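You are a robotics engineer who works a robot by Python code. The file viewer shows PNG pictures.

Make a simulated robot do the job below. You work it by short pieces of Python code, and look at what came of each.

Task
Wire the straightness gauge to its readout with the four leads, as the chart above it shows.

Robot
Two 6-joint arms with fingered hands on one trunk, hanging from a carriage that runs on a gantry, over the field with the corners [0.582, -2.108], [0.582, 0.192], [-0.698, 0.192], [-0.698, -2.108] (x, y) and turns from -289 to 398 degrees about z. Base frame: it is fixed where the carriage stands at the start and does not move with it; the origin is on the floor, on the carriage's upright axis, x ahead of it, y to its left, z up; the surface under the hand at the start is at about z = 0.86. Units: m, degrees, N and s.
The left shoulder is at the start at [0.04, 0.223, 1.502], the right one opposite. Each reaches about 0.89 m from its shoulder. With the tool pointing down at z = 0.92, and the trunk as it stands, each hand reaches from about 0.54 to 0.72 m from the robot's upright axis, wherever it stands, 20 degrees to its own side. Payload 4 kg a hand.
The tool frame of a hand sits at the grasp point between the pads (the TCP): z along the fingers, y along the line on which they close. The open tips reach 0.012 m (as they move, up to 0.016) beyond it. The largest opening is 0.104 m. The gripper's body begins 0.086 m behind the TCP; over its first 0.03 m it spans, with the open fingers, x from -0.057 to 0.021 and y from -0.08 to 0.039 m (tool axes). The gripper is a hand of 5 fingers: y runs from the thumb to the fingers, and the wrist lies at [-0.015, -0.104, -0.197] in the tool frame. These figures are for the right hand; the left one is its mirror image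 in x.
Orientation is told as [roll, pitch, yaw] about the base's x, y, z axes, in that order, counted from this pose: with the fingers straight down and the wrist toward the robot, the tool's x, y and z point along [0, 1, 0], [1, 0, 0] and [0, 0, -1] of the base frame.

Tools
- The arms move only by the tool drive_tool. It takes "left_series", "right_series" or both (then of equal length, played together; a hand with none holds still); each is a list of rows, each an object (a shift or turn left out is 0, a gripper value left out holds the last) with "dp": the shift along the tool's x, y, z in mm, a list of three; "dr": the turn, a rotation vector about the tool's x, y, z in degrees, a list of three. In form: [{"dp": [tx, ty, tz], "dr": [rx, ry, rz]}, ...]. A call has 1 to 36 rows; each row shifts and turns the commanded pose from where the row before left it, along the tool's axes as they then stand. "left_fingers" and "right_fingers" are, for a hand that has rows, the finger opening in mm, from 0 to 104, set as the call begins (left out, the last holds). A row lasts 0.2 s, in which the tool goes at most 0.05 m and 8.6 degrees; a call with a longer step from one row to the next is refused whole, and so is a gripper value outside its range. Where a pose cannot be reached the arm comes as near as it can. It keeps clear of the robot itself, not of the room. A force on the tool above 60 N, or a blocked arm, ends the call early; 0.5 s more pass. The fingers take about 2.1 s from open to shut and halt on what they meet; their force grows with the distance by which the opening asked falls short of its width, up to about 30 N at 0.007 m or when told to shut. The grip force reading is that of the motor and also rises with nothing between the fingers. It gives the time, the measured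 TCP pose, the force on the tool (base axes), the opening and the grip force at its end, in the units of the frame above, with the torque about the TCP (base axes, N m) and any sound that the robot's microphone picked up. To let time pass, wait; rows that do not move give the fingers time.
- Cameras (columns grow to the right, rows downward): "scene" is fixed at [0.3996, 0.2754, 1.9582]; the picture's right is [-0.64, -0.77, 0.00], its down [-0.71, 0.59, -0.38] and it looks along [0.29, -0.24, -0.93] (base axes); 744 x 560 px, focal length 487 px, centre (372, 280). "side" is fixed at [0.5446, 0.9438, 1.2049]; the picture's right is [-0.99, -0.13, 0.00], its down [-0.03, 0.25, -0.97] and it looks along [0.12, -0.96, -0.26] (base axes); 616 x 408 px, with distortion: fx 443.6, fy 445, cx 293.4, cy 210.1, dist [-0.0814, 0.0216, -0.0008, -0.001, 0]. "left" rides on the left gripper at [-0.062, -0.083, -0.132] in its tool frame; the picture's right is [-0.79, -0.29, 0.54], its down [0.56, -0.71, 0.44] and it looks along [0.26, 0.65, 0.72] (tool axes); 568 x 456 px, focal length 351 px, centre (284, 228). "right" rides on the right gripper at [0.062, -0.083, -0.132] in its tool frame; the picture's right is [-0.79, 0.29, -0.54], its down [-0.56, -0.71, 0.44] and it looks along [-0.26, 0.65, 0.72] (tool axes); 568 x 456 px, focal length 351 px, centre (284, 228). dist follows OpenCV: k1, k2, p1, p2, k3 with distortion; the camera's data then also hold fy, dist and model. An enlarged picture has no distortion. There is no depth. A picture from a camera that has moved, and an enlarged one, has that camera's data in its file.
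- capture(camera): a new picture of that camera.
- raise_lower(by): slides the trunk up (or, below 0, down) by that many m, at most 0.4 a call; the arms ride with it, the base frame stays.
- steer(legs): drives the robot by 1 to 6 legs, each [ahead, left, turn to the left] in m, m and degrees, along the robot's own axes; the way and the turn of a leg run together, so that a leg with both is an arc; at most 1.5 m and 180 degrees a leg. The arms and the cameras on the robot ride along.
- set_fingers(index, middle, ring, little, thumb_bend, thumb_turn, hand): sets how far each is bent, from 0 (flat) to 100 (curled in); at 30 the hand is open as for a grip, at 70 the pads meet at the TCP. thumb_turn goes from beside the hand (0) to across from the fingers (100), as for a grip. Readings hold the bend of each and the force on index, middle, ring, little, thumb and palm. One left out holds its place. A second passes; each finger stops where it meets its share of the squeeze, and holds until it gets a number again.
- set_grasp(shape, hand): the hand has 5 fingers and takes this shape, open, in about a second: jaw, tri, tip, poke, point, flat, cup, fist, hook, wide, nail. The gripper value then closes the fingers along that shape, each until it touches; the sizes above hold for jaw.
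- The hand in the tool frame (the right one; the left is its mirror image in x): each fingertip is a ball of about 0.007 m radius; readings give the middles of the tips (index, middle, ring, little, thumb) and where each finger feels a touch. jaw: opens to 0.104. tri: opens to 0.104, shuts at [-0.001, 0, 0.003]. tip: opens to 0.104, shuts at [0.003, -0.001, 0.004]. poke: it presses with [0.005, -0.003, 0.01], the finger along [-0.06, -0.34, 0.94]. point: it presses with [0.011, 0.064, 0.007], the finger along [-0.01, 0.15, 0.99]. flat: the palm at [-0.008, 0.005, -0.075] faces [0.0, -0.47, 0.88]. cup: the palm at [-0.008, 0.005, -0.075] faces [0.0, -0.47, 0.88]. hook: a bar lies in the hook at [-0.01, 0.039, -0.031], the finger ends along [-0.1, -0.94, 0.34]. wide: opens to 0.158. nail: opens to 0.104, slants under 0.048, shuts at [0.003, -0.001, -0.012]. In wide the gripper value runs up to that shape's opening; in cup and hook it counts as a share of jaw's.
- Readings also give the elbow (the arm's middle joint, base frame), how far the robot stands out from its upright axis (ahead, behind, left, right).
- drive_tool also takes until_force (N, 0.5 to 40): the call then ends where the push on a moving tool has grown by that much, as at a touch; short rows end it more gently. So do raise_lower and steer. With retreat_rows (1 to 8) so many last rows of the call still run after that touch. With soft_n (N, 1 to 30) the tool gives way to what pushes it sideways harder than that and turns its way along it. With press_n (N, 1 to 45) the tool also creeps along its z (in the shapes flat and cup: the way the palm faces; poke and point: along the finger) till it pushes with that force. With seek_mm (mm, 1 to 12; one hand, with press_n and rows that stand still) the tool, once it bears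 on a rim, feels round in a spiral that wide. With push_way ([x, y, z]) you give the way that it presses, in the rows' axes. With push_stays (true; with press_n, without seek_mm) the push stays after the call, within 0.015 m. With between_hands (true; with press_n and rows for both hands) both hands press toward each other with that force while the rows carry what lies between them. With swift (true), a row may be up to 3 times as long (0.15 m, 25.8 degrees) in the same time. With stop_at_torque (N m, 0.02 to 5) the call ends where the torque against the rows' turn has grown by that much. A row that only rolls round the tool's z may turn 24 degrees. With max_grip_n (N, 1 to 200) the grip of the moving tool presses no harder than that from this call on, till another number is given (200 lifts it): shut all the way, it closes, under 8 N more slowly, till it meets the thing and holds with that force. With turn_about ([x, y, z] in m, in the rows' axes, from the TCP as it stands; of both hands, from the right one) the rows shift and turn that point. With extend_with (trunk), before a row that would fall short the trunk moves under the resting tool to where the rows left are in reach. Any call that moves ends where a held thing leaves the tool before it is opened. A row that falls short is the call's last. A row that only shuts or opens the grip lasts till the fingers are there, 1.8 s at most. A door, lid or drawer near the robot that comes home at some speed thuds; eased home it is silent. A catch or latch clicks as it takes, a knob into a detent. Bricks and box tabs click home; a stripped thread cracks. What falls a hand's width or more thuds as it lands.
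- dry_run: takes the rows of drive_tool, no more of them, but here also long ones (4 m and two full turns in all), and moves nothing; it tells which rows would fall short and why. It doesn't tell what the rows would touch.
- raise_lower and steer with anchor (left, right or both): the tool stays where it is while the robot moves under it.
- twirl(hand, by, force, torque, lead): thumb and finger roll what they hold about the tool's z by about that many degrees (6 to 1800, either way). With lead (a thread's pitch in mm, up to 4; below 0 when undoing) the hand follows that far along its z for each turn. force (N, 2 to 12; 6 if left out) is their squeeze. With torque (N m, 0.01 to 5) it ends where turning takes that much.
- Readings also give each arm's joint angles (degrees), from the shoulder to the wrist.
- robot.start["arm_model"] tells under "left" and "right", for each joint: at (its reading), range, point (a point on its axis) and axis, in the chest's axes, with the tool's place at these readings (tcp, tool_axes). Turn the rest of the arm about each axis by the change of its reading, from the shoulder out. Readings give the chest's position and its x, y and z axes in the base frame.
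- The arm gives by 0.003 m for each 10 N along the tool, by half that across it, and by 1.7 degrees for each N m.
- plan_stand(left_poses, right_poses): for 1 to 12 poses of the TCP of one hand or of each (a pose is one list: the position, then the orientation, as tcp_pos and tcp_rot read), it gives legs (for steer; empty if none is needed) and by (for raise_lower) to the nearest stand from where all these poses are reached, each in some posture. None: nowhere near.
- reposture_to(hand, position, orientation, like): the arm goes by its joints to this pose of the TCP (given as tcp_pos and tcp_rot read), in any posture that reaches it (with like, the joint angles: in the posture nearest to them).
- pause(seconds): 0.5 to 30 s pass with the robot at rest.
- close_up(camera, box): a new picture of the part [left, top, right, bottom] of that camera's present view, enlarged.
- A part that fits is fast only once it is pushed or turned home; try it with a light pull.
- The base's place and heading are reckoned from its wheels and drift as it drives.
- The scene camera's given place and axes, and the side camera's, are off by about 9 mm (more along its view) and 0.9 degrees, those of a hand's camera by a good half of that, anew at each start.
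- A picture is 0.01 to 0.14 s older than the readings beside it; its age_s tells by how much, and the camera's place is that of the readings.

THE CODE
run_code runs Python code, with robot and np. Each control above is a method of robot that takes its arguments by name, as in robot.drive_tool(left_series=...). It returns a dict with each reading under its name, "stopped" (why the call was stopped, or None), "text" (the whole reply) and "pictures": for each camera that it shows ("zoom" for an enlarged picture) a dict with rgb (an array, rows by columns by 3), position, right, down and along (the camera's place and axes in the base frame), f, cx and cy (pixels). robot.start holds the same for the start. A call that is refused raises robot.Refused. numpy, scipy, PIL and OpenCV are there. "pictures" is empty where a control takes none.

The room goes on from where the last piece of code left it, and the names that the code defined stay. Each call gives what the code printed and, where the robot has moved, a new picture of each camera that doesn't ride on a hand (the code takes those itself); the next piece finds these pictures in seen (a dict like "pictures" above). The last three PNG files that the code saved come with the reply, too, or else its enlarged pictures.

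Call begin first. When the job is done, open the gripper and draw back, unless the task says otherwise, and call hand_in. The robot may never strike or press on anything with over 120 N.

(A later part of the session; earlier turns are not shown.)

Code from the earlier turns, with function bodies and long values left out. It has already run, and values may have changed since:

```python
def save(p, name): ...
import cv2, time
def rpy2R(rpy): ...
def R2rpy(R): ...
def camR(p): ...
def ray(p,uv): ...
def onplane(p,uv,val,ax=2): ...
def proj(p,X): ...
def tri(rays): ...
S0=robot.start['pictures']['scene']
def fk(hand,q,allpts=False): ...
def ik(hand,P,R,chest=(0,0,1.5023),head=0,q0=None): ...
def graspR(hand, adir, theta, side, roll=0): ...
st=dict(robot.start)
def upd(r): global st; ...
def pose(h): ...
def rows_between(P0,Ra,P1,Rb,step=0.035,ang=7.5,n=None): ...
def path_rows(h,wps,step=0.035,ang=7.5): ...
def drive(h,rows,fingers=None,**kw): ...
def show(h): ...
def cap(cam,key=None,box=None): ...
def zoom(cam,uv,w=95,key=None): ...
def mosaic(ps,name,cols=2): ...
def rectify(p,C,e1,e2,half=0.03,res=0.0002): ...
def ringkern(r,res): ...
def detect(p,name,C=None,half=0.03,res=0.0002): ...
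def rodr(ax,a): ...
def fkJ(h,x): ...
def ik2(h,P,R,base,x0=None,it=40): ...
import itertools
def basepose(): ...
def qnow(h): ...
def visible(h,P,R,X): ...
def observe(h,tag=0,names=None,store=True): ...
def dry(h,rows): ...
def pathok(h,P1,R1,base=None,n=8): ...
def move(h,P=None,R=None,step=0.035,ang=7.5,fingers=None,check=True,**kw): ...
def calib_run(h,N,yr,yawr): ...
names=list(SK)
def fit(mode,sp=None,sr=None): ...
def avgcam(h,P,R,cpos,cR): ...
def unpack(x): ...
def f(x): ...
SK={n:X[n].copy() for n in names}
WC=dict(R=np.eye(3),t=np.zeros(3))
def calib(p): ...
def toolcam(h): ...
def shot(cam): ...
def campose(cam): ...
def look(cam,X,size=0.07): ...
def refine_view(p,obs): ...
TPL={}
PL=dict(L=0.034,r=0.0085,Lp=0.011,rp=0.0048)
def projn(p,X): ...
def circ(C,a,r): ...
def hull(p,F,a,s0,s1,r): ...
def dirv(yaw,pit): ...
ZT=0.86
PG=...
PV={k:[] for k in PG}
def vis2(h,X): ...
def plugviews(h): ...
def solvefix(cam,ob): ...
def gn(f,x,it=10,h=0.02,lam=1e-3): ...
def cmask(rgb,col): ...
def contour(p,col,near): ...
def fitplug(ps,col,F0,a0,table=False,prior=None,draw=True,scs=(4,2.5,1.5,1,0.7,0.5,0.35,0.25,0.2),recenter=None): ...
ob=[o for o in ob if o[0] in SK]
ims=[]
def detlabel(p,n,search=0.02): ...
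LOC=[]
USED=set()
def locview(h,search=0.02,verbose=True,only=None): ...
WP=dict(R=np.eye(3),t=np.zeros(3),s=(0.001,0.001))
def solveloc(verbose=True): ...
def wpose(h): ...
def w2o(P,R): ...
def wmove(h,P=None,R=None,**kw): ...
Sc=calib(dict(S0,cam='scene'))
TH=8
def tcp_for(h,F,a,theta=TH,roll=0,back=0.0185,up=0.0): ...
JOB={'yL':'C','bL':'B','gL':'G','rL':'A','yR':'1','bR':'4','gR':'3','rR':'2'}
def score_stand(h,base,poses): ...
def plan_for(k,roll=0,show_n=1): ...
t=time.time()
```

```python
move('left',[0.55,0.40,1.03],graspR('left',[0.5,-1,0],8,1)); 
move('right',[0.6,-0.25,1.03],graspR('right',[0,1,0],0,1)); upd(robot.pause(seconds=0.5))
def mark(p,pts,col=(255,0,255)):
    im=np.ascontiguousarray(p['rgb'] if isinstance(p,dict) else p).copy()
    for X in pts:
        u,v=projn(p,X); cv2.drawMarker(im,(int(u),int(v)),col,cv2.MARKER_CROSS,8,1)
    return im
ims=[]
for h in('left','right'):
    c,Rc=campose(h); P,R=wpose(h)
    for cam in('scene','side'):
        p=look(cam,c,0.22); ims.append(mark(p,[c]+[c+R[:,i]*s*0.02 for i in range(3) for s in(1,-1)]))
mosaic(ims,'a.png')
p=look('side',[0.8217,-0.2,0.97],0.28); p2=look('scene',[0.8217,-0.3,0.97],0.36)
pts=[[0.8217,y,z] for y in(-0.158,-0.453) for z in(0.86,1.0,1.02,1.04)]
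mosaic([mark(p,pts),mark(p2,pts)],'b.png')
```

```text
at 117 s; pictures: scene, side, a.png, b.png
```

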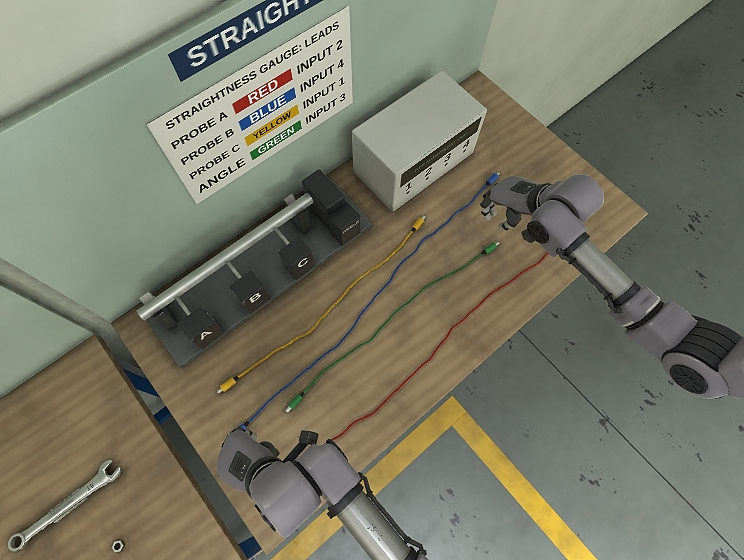

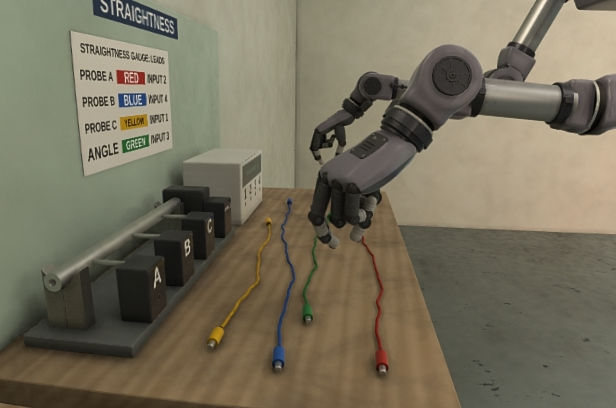

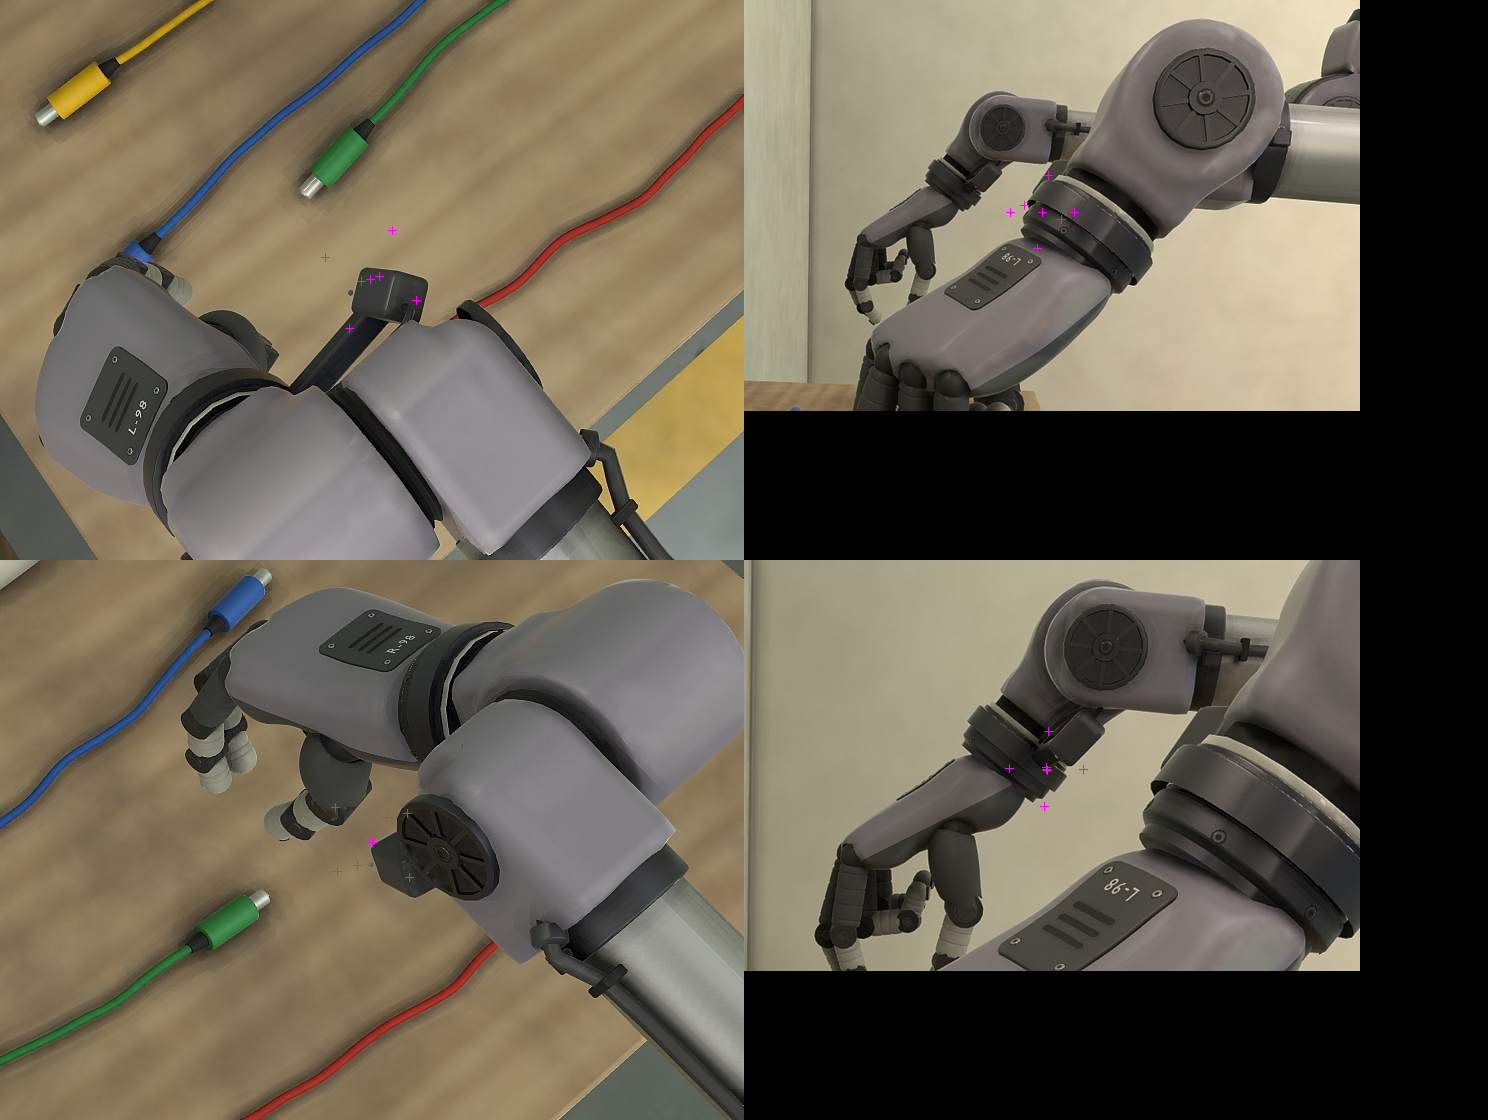

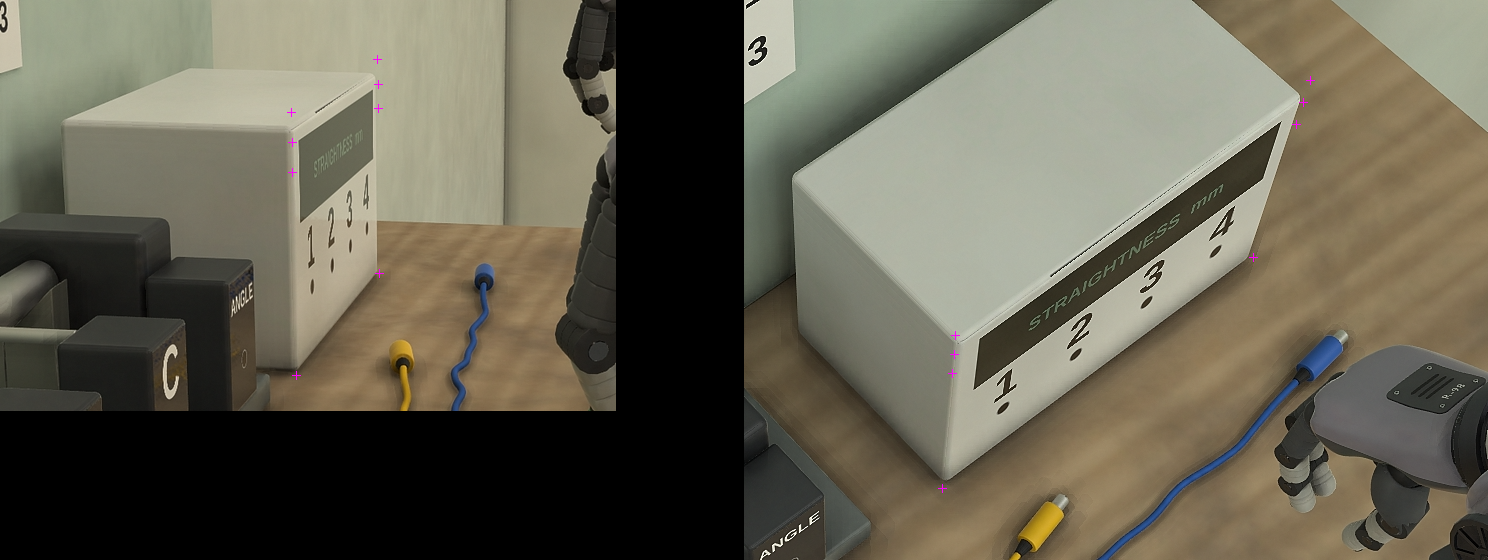

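```python
def trymove(h,P,R,**kw):
    try: wmove(h,P,R,**kw); return True
    except RuntimeError as e: print(str(e)[:200]); return False
trymove('left',[0.42,0.45,1.10],rpy2R([0,-20,60]))
trymove('left',[0.36,0.50,1.15],rpy2R([0,-35,95]))
p=cap('left'); save(p,'a.png'); print(p['along'],p['position']); show('left')
```

```text
[-0.3426  0.9138 -0.2182] [0.4348 0.3609 1.2106]
left pos [0.36, 0.4992, 1.1491] rot [0.0, -35.0, 95.2] F [0.2, 0.2, -0.4] open 0.0204 ff [0.0, 0.0, 0.0, 0.0, 0.0, 0.0] q [-2.4, 9.7, 0.0, 96.1, -62.5, -97.0, 88.5]
at 121 s; pictures: scene, side, a.png
```

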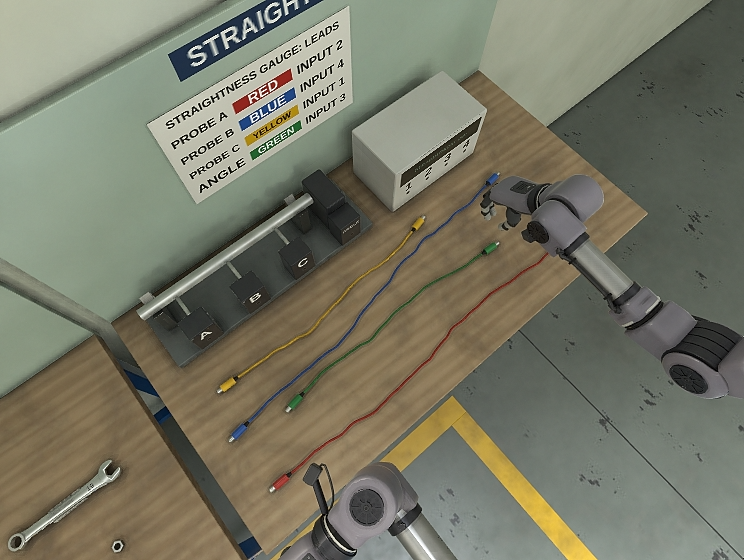

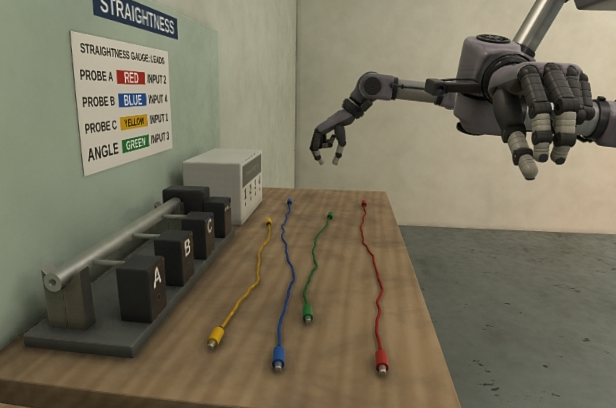

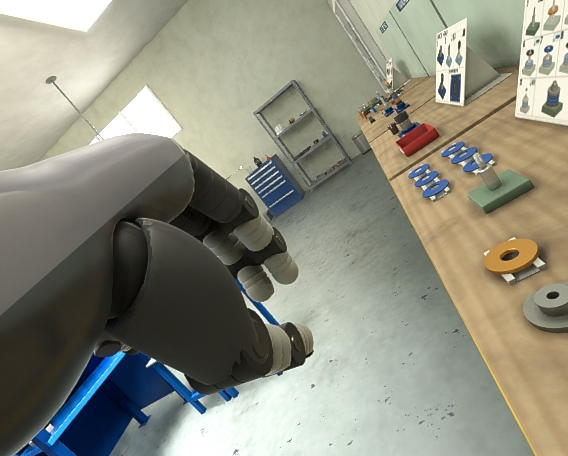

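```python
def chest2o(P,rpy):
    b=basepose(); Rz=rodr((0,0,1),np.radians(b[3])); return np.array(b[:3])+Rz@np.array(P),Rz@rpy2R(rpy)
def park(h,z=-0.42):
    s=1 if h=='left' else -1
    move(h,*chest2o([0.48,s*0.28,z],[0,-10,0]))
def gobase(x,y,hd,cz=None):
    global LOC
    bx,by,bh=st['robot x, y, heading']; tgt=WC['R'].T@(np.array([x,y,0])-WC['t'])
    d=rodr((0,0,1),np.radians(bh)).T@(tgt-[bx,by,0]); legs=[]
    if np.linalg.norm(d)>0.005: legs.append([float(d[0]),float(d[1]),0])
    if abs(hd-bh)>0.5: legs.append([0,0,float(hd-bh)])
    if legs:
        r=upd(robot.steer(legs=legs)); print(r['text'].split('\n')[0])
        LOC.clear(); WP.update(R=WC['R'].copy(),t=WC['t'].copy(),s=(0.008,0.012))
    if cz is not None and abs(cz-st['chest position'][2])>0.01: upd(robot.raise_lower(by=float(cz-st['chest position'][2])))
    print('base',st['robot x, y, heading'],st['chest position'])
park('left'); park('right')
gobase(0.07,0.17,58,1.50)
upd(robot.pause(seconds=0.5)); show('right'); show('left')
save(cap('right'),'a.png')
```

```text
clock: 129.5
base [0.0679, 0.1738, 58.1] [0.0712, 0.1732, 1.5009]
right pos [0.5624, 0.4322, 1.0833] rot [-0.2, -10.0, 58.3] F [-0.4, 1.2, 0.1] open 0.0199 ff [0.0, 0.0, 0.0, 0.1, 0.0, 0.0] q [-3.5, 2.6, 0.0, 118.4, 1.9, -67.9, 0.9]
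left pos [0.0885, 0.7263, 1.0809] rot [-0.4, -9.9, 57.7] F [1.0, 0.8, 0.0] open 0.0204 ff [0.0, 0.0, 0.0, 0.0, 0.0, 0.1] q [-3.8, 2.8, 0.0, 118.5, 2.6, -67.7, 1.2]
at 131 s; pictures: scene, side, a.png
```

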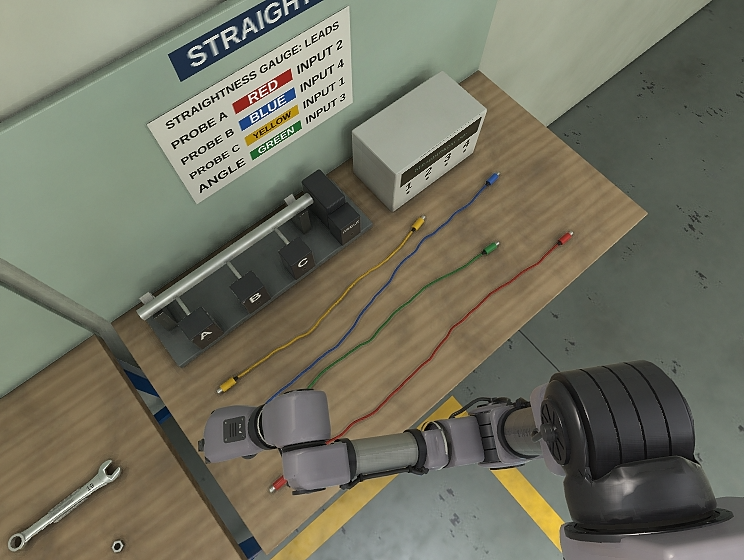

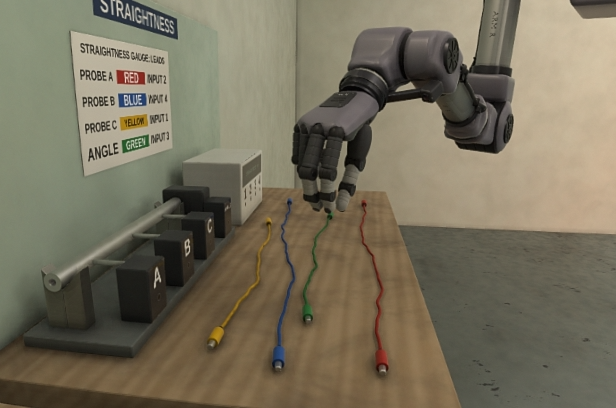

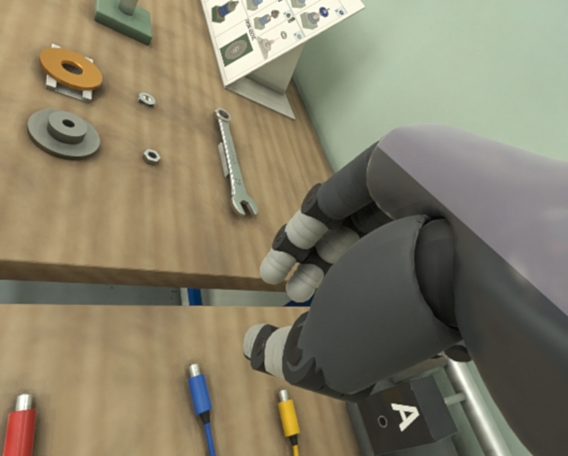

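```python
def settle(): return upd(robot.pause(seconds=0.5))
for P,R in [([0.66,0.20,1.03],graspR('right',[0.6,0.8,0],8,1)),([0.68,0.12,1.0],graspR('right',[1,0.15,0],8,1)),([0.68,0.30,1.02],graspR('right',[0.5,0.8,0],8,1))]:
    if trymove('right',P,R):
        settle(); 
        if locview('right',search=0.03): solveloc()
save(cap('right'),'a.png')
```

```text
loc right {'Bl': [0.6, 0.3], 'B': [0.6, 0.1], 'Cl': [0.5, 0.4], 'C': [0.5, 0.2]}
base err mm [ 0.1747 -0.281 ] deg -0.026369614454852707 res 0.33 last view [ 0.   -0.   -0.43]
loc right {'Cl': [0.0, 0.9], 'C': [-0.1, 0.6], 'Gl': [0.6, 1.2], 'G': [0.2, 0.8], '1l': [1.9, 1.5], '1': [0.7, 1.2], '2l': [2.1, 1.5], '2': [0.8, 1.4]}
base err mm [0.0376 0.0912] deg -0.05344870398213043 res 0.73 last view [-0.11  0.03 -0.39]
loc right {'Al': [-0.6, 0.6], 'A': [-0.6, 0.6], 'Bl': [-0.4, 0.5], 'B': [-0.4, 0.4]}
base err mm [-0.0595  0.1242] deg -0.04173506436796753 res 0.64 last view [-0.15  0.32 -0.17]
at 139 s; pictures: scene, side, a.png
```

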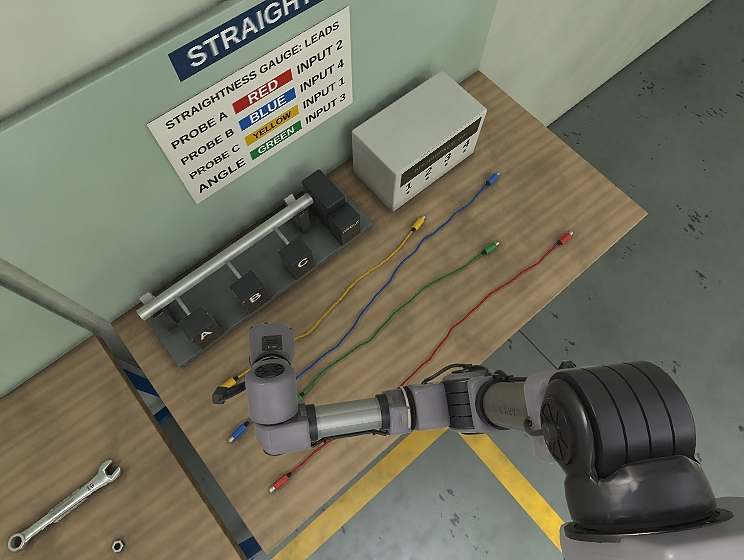

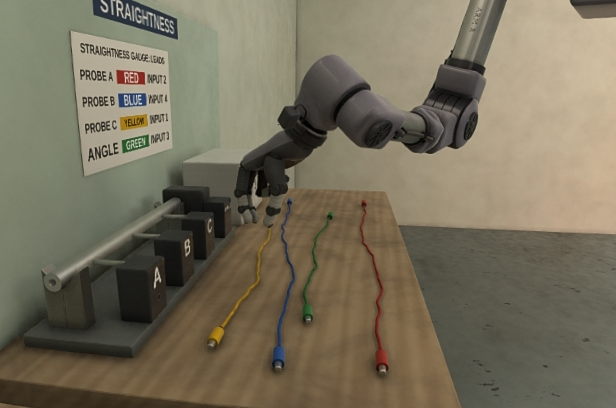

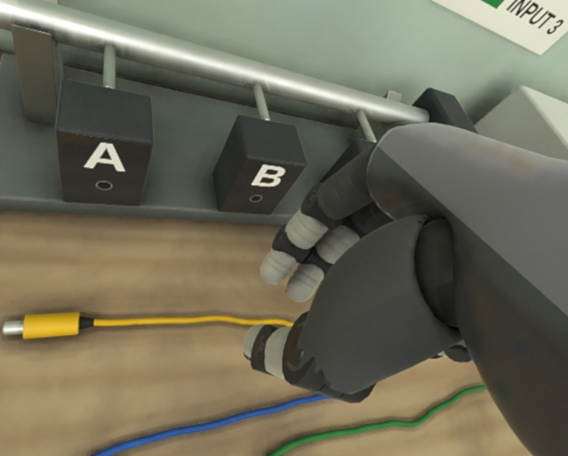

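```python
Z=[{'dp':[0,0,0]}]
def hover(h,k,dz=0.035,op=34):
    F,a=PG[k]; P,R=tcp_for(h,F,a)
    p0,_=wpose(h)
    wmove(h,[P[0],P[1],max(p0[2],P[2]+0.08)] if np.linalg.norm((p0-P)[:2])>0.02 else None,R,fingers=op)
    wmove(h,P+[0,0,dz],R,step=0.02); settle()
    p=look(h,F-a*0.012,0.07); o=fitplug([p],k[0],F,a,table=True,recenter=False)
    print('hover',k,'dF',(o['F']-F)*1000,'a',o['a'],o['inl']); return o
def descend(h,k,o,back=0.0185):
    F=(o['F']+PG[k][0])/2 if np.linalg.norm(o['F']-PG[k][0])<0.002 else o['F']; a=o['a']*[1,1,0]; a/=np.linalg.norm(a); PG[k]=(F,a)
    P,R=tcp_for(h,F,a,back=back)
    wmove(h,P+[0,0,0.008],R,step=0.01,until_force=3); 
    r=wmove(h,P+[0,0,-0.002],R,step=0.001,until_force=2,check=False)
    print('target',P,'at',wpose(h)[0]); show(h); return P,R
o=hover('right','yL')
P,R=descend('right','yL',o)
mosaic([o['ims'][0],look('right',PG['yL'][0],0.09),look('side',PG['yL'][0],0.09)],'a.png',3)
print(st['text'][:300])
```

```text
hover yL dF [ 0.2598  0.0343 -0.0026] a [0.0114 0.9999 0.    ] 0.8353909465020576
STOPPED: stopped in row 10 (right hand): the force on the tool changed by as much as was asked; the commanded pose now lies on the row's line, as far along as the tool got
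pos miss [0.0018 0.0004 0.0049]
target [0.7255 0.3975 0.8715] at [0.7273 0.3978 0.8744]
right pos [0.7272, 0.3982, 0.8744] rot [8.2, 0.0, -0.5] F [0.0, -0.3, 1.3] open 0.0329 ff [0.0, 0.9, 0.1, 0.0, 0.0, 0.0] q [17.4, 9.6, 0.0, 48.1, -26.7, -41.9, 76.9]
5.83 times; it has an f, cx and cy of its own
at 147 s; pictures: scene, side, a.png
```

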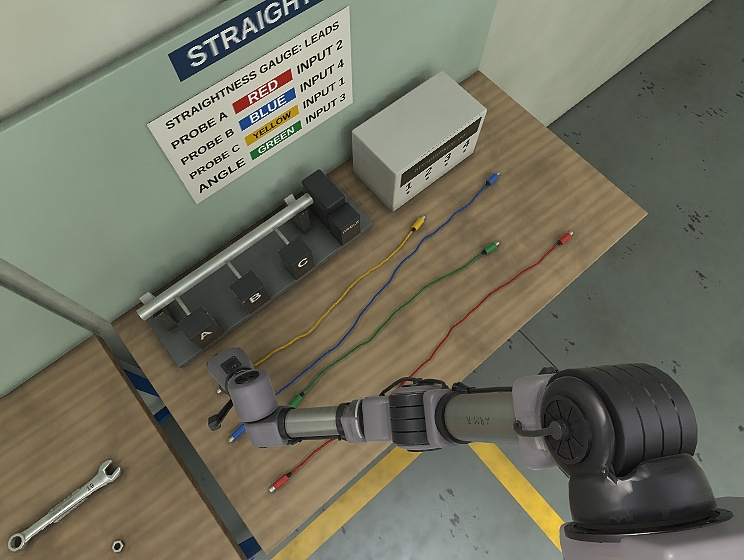

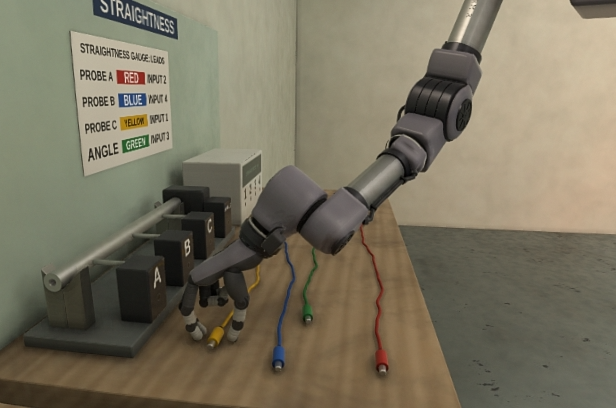

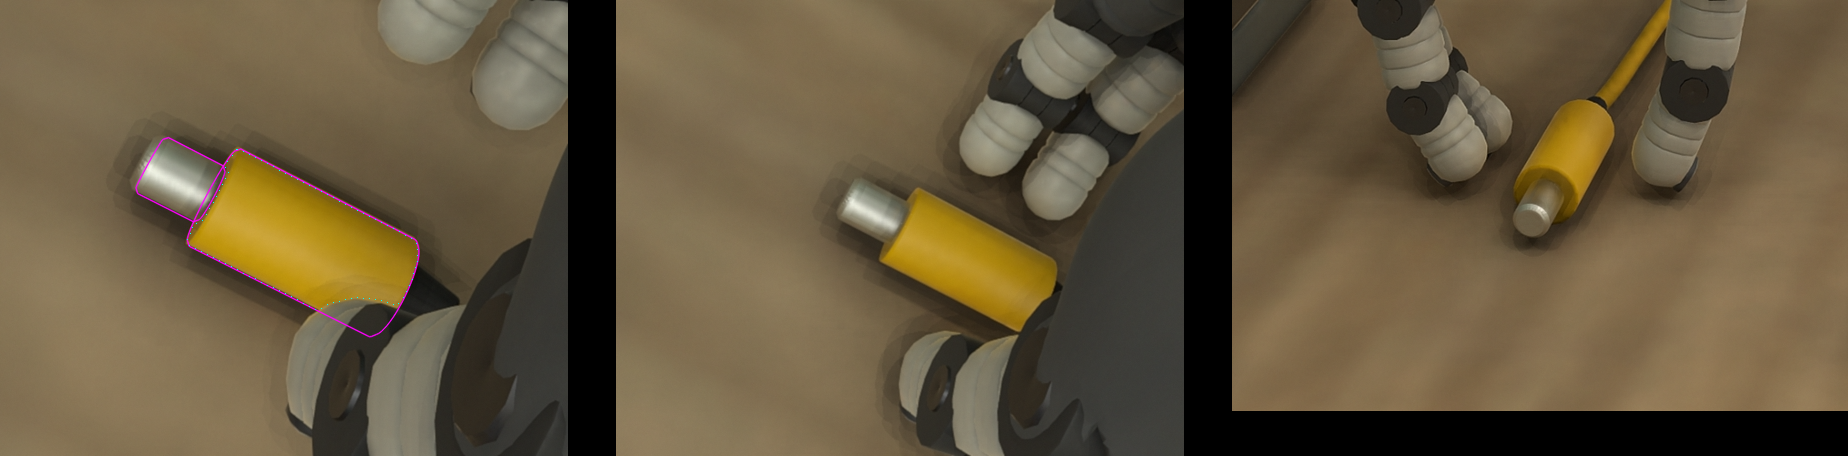

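```python
PL['Lp']=0.0115
r=drive('right',Z*3,fingers=0,max_grip_n=20); show('right'); print(st['right_fingertips'],st['right_grasp_force'])
a1=look('right',PG['yL'][0]-PG['yL'][1]*0.01,0.07); a2=look('side',PG['yL'][0],0.07)
P,R=wpose('right'); INH={}
INH['right']=(R.T@(PG['yL'][0]-P),R.T@PG['yL'][1]); print('at table',INH)
r=wmove('right',P+[0,0,0.04],None,step=0.008); settle(); show('right'); print(st['right_fingertips'],st['right_grasp_force'])
def inhand(h,col,cams=(),store=True):
    P,R=wpose(h); F,a=P+R@INH[h][0],R@INH[h][1]
    p=look(h,F-a*0.008,0.06)
    t,Rc=toolcam(h); p['position']=P+R@t; p['right'],p['down'],p['along']=(R@Rc).T
    o=fitplug([p],col,F,a,scs=(2.5,1.5,1,0.7,0.5,0.35,0.25,0.2,0.15))
    print('own',R.T@(o['F']-P)*1000,R.T@o['a'],round(o['inl'],2)); ims=o['ims']
    if cams:
        ps=[p]+[look(c,o['F']-o['a']*0.008,0.06) for c in cams]
        o2=fitplug(ps,col,o['F'],o['a']); print('multi',R.T@(o2['F']-P)*1000,R.T@o2['a'],round(o2['inl'],2)); ims=ims+o2['ims']
    if store: INH[h]=(R.T@(o['F']-P),R.T@o['a'])
    return ims
ims=inhand('right','y',['side'])
mosaic([a1,a2]+ims,'a.png',3)
```

```text
right pos [0.7268, 0.3982, 0.8744] rot [7.9, -0.4, -0.5] F [-0.1, 0.0, 1.2] open 0.0092 ff [9.7, 9.1, 0.0, 0.0, 17.5, 0.0] q [17.3, 9.5, 0.0, 48.0, -27.7, -41.9, 77.4]
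[[0.007, 0.0119, 0.0038], [-0.01, 0.0116, 0.0043], [-0.0269, -0.0047, -0.0648], [-0.0432, -0.008, -0.0699], [0.0006, -0.0125, 0.0027]] 19.8
at table {'right': (array([ 0.0176, -0.0014,  0.0089]), array([0.9905, 0.0019, 0.1375]))}
right pos [0.7254, 0.398, 0.9133] rot [7.9, -0.3, -0.5] F [-0.2, -0.1, -0.3] open 0.0097 ff [9.2, 9.2, 0.0, 0.1, 17.8, 0.0] q [14.4, 10.2, 0.0, 60.7, -22.8, -50.8, 71.6]
[[0.007, 0.0119, 0.0038], [-0.01, 0.0116, 0.0043], [-0.0274, -0.004, -0.0654], [-0.0438, -0.0075, -0.0713], [0.0006, -0.0125, 0.0027]] 20.0
own [16.7481  3.0016 13.0865] [0.97   0.0871 0.227 ] 0.57
multi [17.579   1.5099  9.81  ] [0.9795 0.0795 0.1852] 0.44
at 152 s; pictures: scene, side, a.png
```

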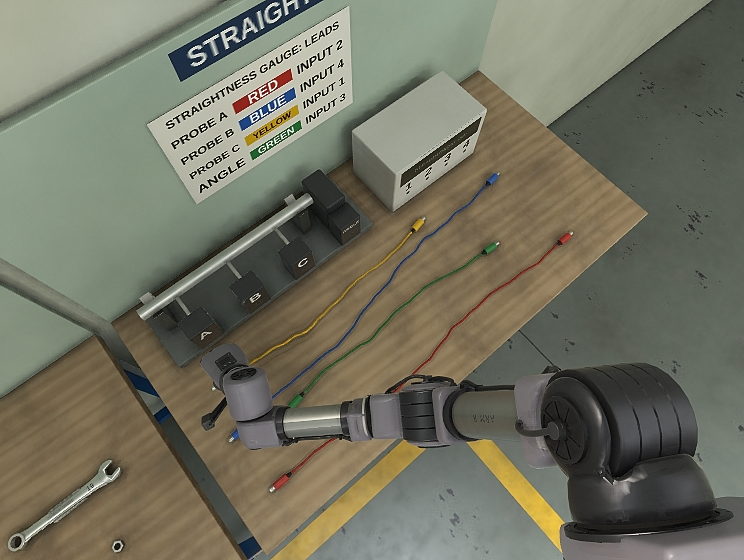

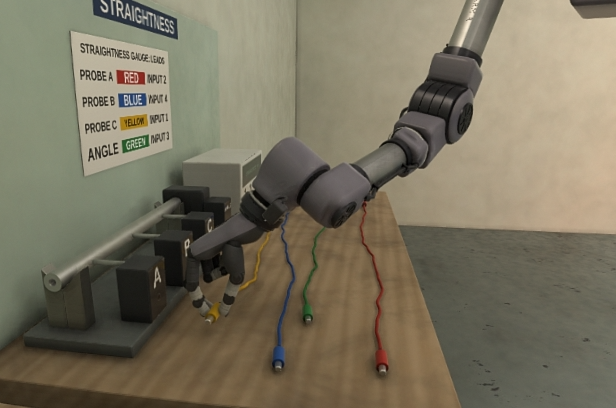

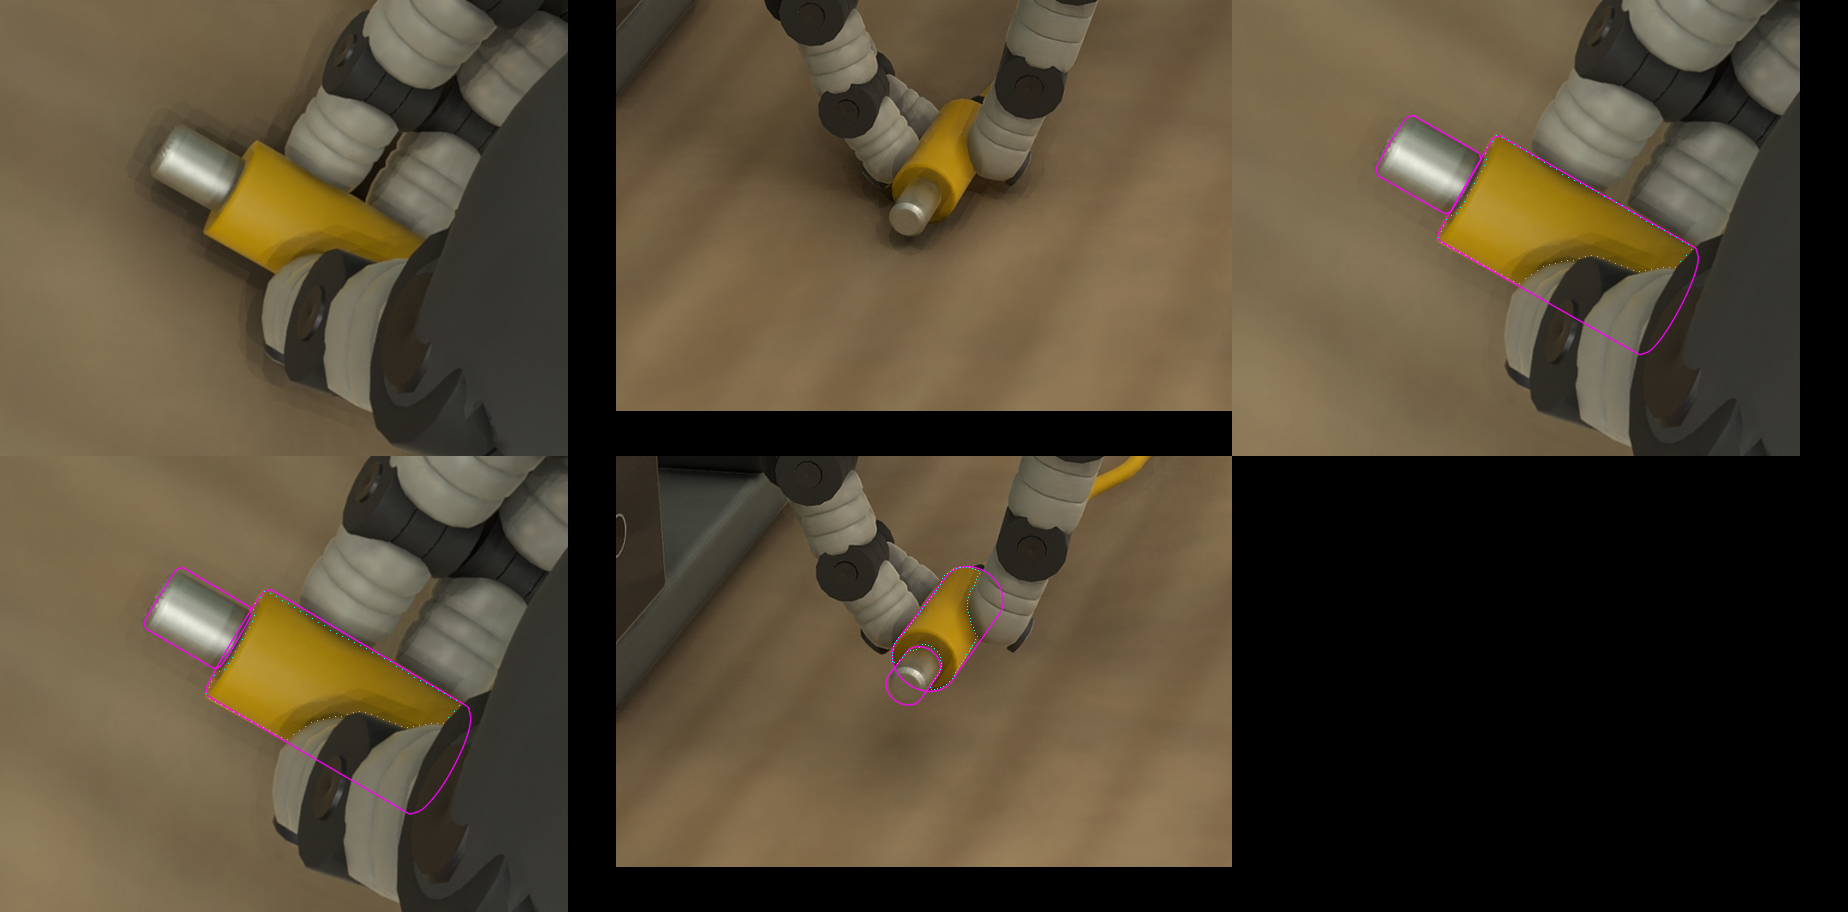

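```python
INH['right']=(np.array([0.0176,0.0015,0.0098]),np.array([0.9795,0.0795,0.1852]))
def plugpose(h):
    P,R=wpose(h); return P+R@INH[h][0],R@INH[h][1]
def align_R(R,at,adir):
    a=R@at; a/=np.linalg.norm(a); adir=np.array(adir,float)/np.linalg.norm(adir); v=np.cross(a,adir); s=np.linalg.norm(v)
    return R if s<1e-9 else rodr(v/s,np.arctan2(s,a@adir))@R
def tool_for(h,F,adir,roll=0):
    s=1 if h=='right' else -1
    R=align_R(graspR(h,adir,TH,1,roll*s),INH[h][1],adir); return np.array(F)-R@INH[h][0],R
def wpath(h,wps,step=0.015,ang=5,**kw):
    rows=path_rows(h,[w2o(P,R) for P,R in wps],step,ang)
    ok,t=dry(h,path_rows(h,[w2o(P,R) for P,R in wps],0.045,8))
    if not ok: raise RuntimeError(t)
    return drive(h,rows,**kw)
h='right'
wpath(h,[tool_for(h,[0.735,0.36,0.93],[0.7,0.7,0]),tool_for(h,[0.735,0.26,0.935],[1,0.1,0],5)])
show(h); a=cap('scene')
wpath(h,[tool_for(h,[0.74,0.112,0.925],[1,0,0],10),tool_for(h,[0.75,0.112,0.910],[1,0,0],10)])
settle(); show(h)
locview(h); Pv,Rv=solveloc(); print('vis-odo',(Pv-wpose(h)[0])*1000)
ims=inhand(h,'y',['side'],store=False)
mosaic([cap('right')]+ims,'a.png',2); save(a,'b.png')
```

```text
right pos [0.7162, 0.2575, 0.9426] rot [10.9, 4.8, -79.6] F [0.1, 1.6, -0.7] open 0.0097 ff [9.4, 8.8, 0.0, 0.0, 17.8, 0.0] q [13.1, 15.2, 0.0, 68.0, -15.1, -97.0, 136.4]
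right pos [0.7308, 0.1104, 0.915] rot [11.5, 10.1, -85.2] F [0.3, -0.6, -0.3] open 0.0094 ff [8.2, 8.4, 0.0, 0.0, 16.9, 0.0] q [-7.4, 31.9, 0.0, 79.2, 7.8, -88.2, 146.2]
loc right {'Cl': [-0.9, 0.8], 'C': [-1.0, 0.3]}
base err mm [-0.0584  0.3389] deg -0.03958586356000239 res 0.66 last view [-0.    0.65 -0.61]
vis-odo [-0.0747  0.3322 -0.4307]
own [15.9689  2.4059 14.0092] [0.9661 0.0774 0.2464] 0.43
multi [16.525   1.247  11.8027] [0.9666 0.0825 0.2425] 0.39
at 159 s; pictures: scene, side, a.png, b.png
```

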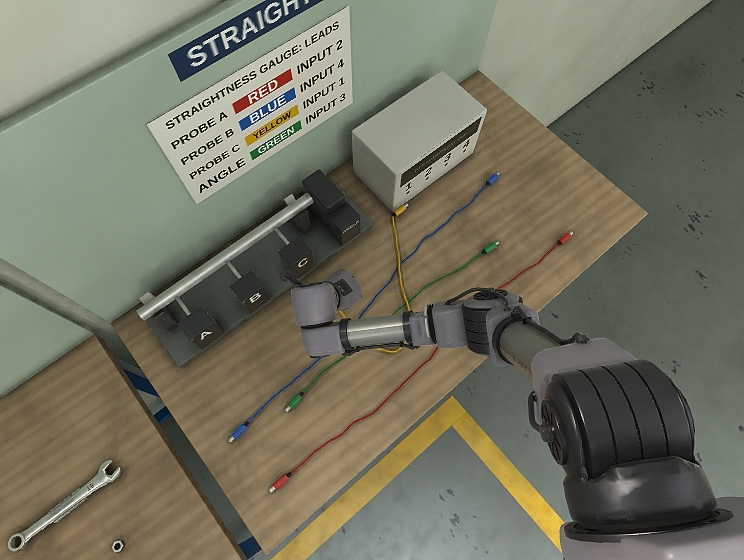

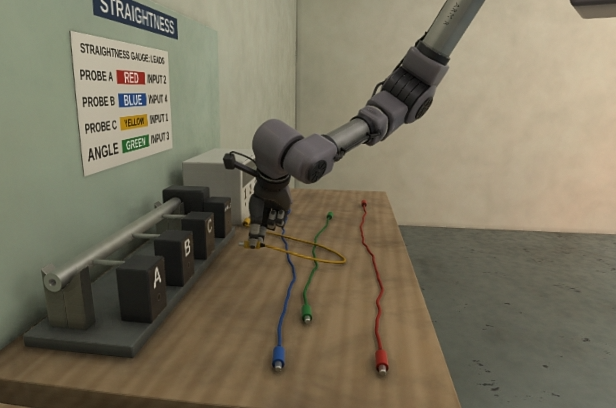

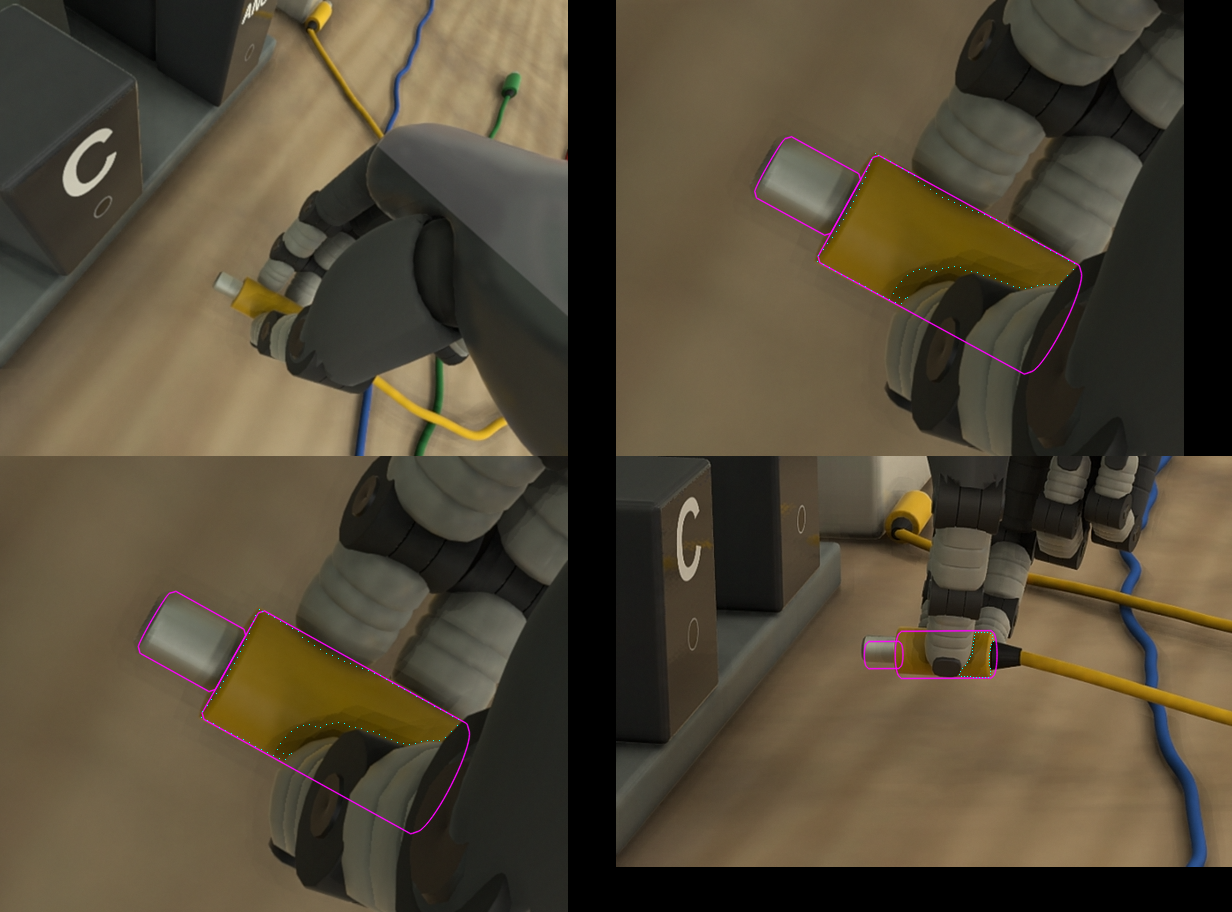

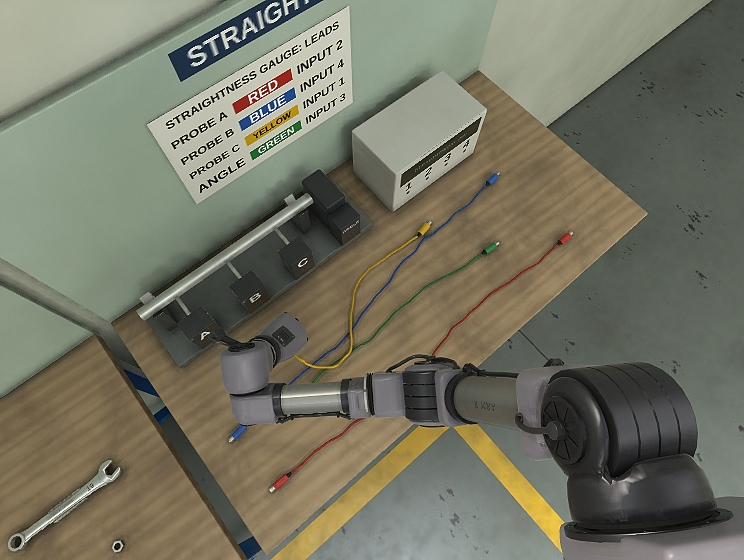

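```python
def cscore(rgb,col):
    im=cv2.GaussianBlur(np.ascontiguousarray(rgb).astype(np.float32),(0,0),0.8);R,G,B=im[...,0],im[...,1],im[...,2]
    if col=='y': s=((R-B)/(R+8)-0.42)/0.35*((G>0.5*R)&(G<0.95*R))
    if col=='b': s=((B-R)/(B+8)+0.1)/0.55
    if col=='g': s=((G-np.maximum(R,B))/(G+8))/0.35
    if col=='r': s=((R-G)/(R+8)-0.22)/0.4*(G-B<0.25*R)
    return im,np.clip(s,0,1).astype(np.float32)
def samp(img,xy): 
    return cv2.remap(img,(xy[...,0]-0.5).astype(np.float32),(xy[...,1]-0.5).astype(np.float32),cv2.INTER_LINEAR,borderMode=cv2.BORDER_REPLICATE)
def outline(v,step):
    pts=[];nr=[];v2=np.roll(v,-1,0);ln=np.linalg.norm(v2-v,axis=1);cs=np.r_[0,np.cumsum(ln)]
    s=np.arange(0,cs[-1],step);i=np.searchsorted(cs,s,'right')-1;t=(v2-v)[i]/ln[i,None]
    return v[i]+t*(s-cs[i])[:,None],np.stack([t[:,1],-t[:,0]],1)
def edges(p,col,F,a,rng_mm,cache,pin=True):
    if id(p) not in cache: cache[id(p)]=cscore(p['rgb'],col)
    im,cs=cache[id(p)]; k=p['f']/(camR(p)[:,2]@(F-p['position']))/1000; out=[]
    vb,eqb=hull(p,F,a,-PL['L'],0,PL['r']); vp,eqp=hull(p,F,a,0,PL['Lp'],PL['rp']); vc,eqc=hull(p,F,a,-PL['L']-0.02,-PL['L'],0.0055)
    sd=lambda x,eq:(x@eq[:,:2].T+eq[:,2]).max(1)/k
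    Hh,Ww=cs.shape
    for part,v in((0,vb),(1,vp)):
        if part and not pin: out.append(np.zeros((0,2))); continue
        x,n=outline(v,0.6*k)
        keep=((sd(x,eqp)>0.6)&(sd(x,eqc)>0.3)) if part==0 else (sd(x,eqb)>0.8)
        keep&=(x[:,0]>6)&(x[:,0]<Ww-6)&(x[:,1]>6)&(x[:,1]<Hh-6)
        x,n=x[keep],n[keep]
        if len(x)==0: out.append(np.zeros((0,2))); continue
        t=np.arange(-rng_mm*k,rng_mm*k,0.25); xy=x[:,None]+t[None,:,None]*n[:,None]; dn=n[:,None]
        g=np.linalg.norm(samp(im,xy+dn)-samp(im,xy-dn),axis=2); o=max(2.0,0.45*k)
        ci,co=samp(cs,xy-dn*o),samp(cs,xy+dn*o)
        if part==0: sc=g*((ci>0.45)&(co<0.45))*(ci-co)
        else:
            A=samp(im,xy-dn*o); sat=(A.max(2)-A.min(2))/(A.max(2)+5); sc=g*(sat<0.33)*np.exp(-(t/(0.8*rng_mm*k))**2)[None]
        j=sc.argmax(1); ok=(sc.max(1)>(3 if part==0 else 8))&(j>0)&(j<len(t)-1)
        if part==0:
            w=int(6); 
            for q in np.where(ok)[0]:
                lo=max(0,j[q]-w); j[q]=lo+g[q,lo:j[q]+w+1].argmax()
        out.append(xy[np.arange(len(x)),j][ok])
    return out,k
def fitedge(ps,col,F0,a0,prior=None,table=False,dims=False,pin=True,sched=((3,1.5),(2,0.8),(1.3,0.4),(0.9,0.2),(0.7,0.12),(0.6,0.1)),viewshift=None):
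    F0=np.array(F0,float);a0=np.array(a0,float)/np.linalg.norm(a0);cache={};PL0=dict(PL)
    e1=np.cross([0.01,0.02,1.],a0);e1/=np.linalg.norm(e1);e2=np.cross(a0,e1)
    def un(x):
        a=a0+e1*x[3]*0.03+e2*x[4]*0.03;a/=np.linalg.norm(a); return F0+x[:3]*1e-3,a
    x=np.zeros(5+len(ps)+(2 if dims else 0))
    for it,(rg,sc) in enumerate(sched):
        F,a=un(x);E=[edges(p,col,F,a,rg,cache,pin and it>=2) for p in ps]
        def dist(x):
            F,a=un(x);out=[]
            for i,(p,((eb,ep),k)) in enumerate(zip(ps,E)):
                if len(eb): eq=hull(p,F,a,-PL['L'],0,PL['r'])[1]; out.append((eb@eq[:,:2].T+eq[:,2]).max(1)/k-x[5+i]*0.04)
                if len(ep): eq=hull(p,F,a,0,PL0['Lp']+(x[-2]*1e-3 if dims else 0),PL0['rp']+(x[-1]*1e-3 if dims else 0))[1]; out.append((ep@eq[:,:2].T+eq[:,2]).max(1)/k)
            return np.concatenate(out)
        def pri(x):
            F,a=un(x);o=list(x[:5]*0.05)+list(x[5:5+len(ps)]*3)+list(x[5+len(ps):]*0.1)
            if table: o+=[(F[2]-ZT-PL['r'])*1000*100,a[2]*3000]
            if prior is not None: o+=list(prior(F,a))
            return np.array(o)
        for j in range(2):
            d=dist(x);w=1/(1+(d/(1.5*sc))**2)/0.15
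            x=gn(lambda x:np.r_[dist(x)*w,pri(x)],x,it=3,h=0.005)
        if dims: PL['Lp'],PL['rp']=PL0['Lp']+x[-2]*1e-3,PL0['rp']+x[-1]*1e-3
    F,a=un(x);d=dist(x);ims=[]
    for p,((eb,ep),k) in zip(ps,E):
        im=np.ascontiguousarray(p['rgb']).copy()
        for s0,s1,rr in((-PL['L'],0,PL['r']),(0,PL['Lp'],PL['rp'])):
            cv2.polylines(im,[np.round((hull(p,F,a,s0,s1,rr)[0]-0.5)*16).astype(np.int32)],True,(255,0,255),1,cv2.LINE_AA,4)
        for u,v in np.vstack([eb,ep]): cv2.circle(im,(int(u),int(v)),1,(0,255,255),-1)
        ims.append(im)
    dm=(PL['Lp'],PL['rp']); PL.update(PL0)
    return dict(F=F,a=a,inl=float((np.abs(d)<0.15).mean()),n=[(len(e[0][0]),len(e[0][1])) for e in E],ims=ims,dims=dm,bias=x[5:5+len(ps)]*0.04)
ims=[]
for k in('yL','bL','gL','rL','yR','gR','rR'):
    p=PV[k][-1]; o=fitplug([p],k[0],*PG[k],table=True); o=fitedge([p],k[0],o['F'],o['a'],table=True,dims=True)
    o2=fitedge([p],k[0],o['F'],o['a'],dims=True)
    print(k,o['dims'],o['inl'],o['n'],o['bias'],'free',(o2['F']-o['F'])*1000,o2['a']-o['a']); ims.append(o['ims'][0])
mosaic(ims[:6],'a.png',3)
```

```text
yL (np.float64(0.011084867720334561), np.float64(0.0043948064411886536)) 0.9404761904761905 [(125, 43)] [-0.0138] free [ 0.8168  0.2405 -1.229 ] [ 0.003  -0.     -0.0034]
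bL (np.float64(0.011049521103389017), np.float64(0.0044706209448023716)) 0.9239766081871345 [(131, 40)] [-0.0159] free [ 0.5736  0.4875 -1.1887] [-0.005  -0.0007  0.0095]
gL (np.float64(0.011726877228632866), np.float64(0.0044836350536014155)) 0.9273743016759777 [(129, 50)] [-0.023] free [ 0.5397 -0.1831 -1.7269] [-0.0093 -0.0019  0.0315]
rL (np.float64(0.011122499590044488), np.float64(0.004447678969510975)) 0.9161676646706587 [(127, 40)] [0.0283] free [-0.0031 -0.602   2.8119] [ 0.0001 -0.0005  0.0325]
yR (np.float64(0.011949043696010757), np.float64(0.004491903879764649)) 0.9375 [(143, 49)] [-0.0167] free [ 1.079   0.1572 -1.4267] [ 0.0214  0.0057 -0.0293]
gR (np.float64(0.01109693771716962), np.float64(0.004521111245196426)) 0.9482758620689655 [(130, 44)] [0.0274] free [-0.3931  0.3531  2.2141] [-0.0052  0.0008  0.0276]
rR (np.float64(0.011064243201355252), np.float64(0.004492646681539603)) 0.9790575916230366 [(144, 47)] [-0.008] free [ 0.0128 -0.0094 -0.1233] [ 0.0005  0.     -0.0044]
at 159 s; pictures: a.png
```

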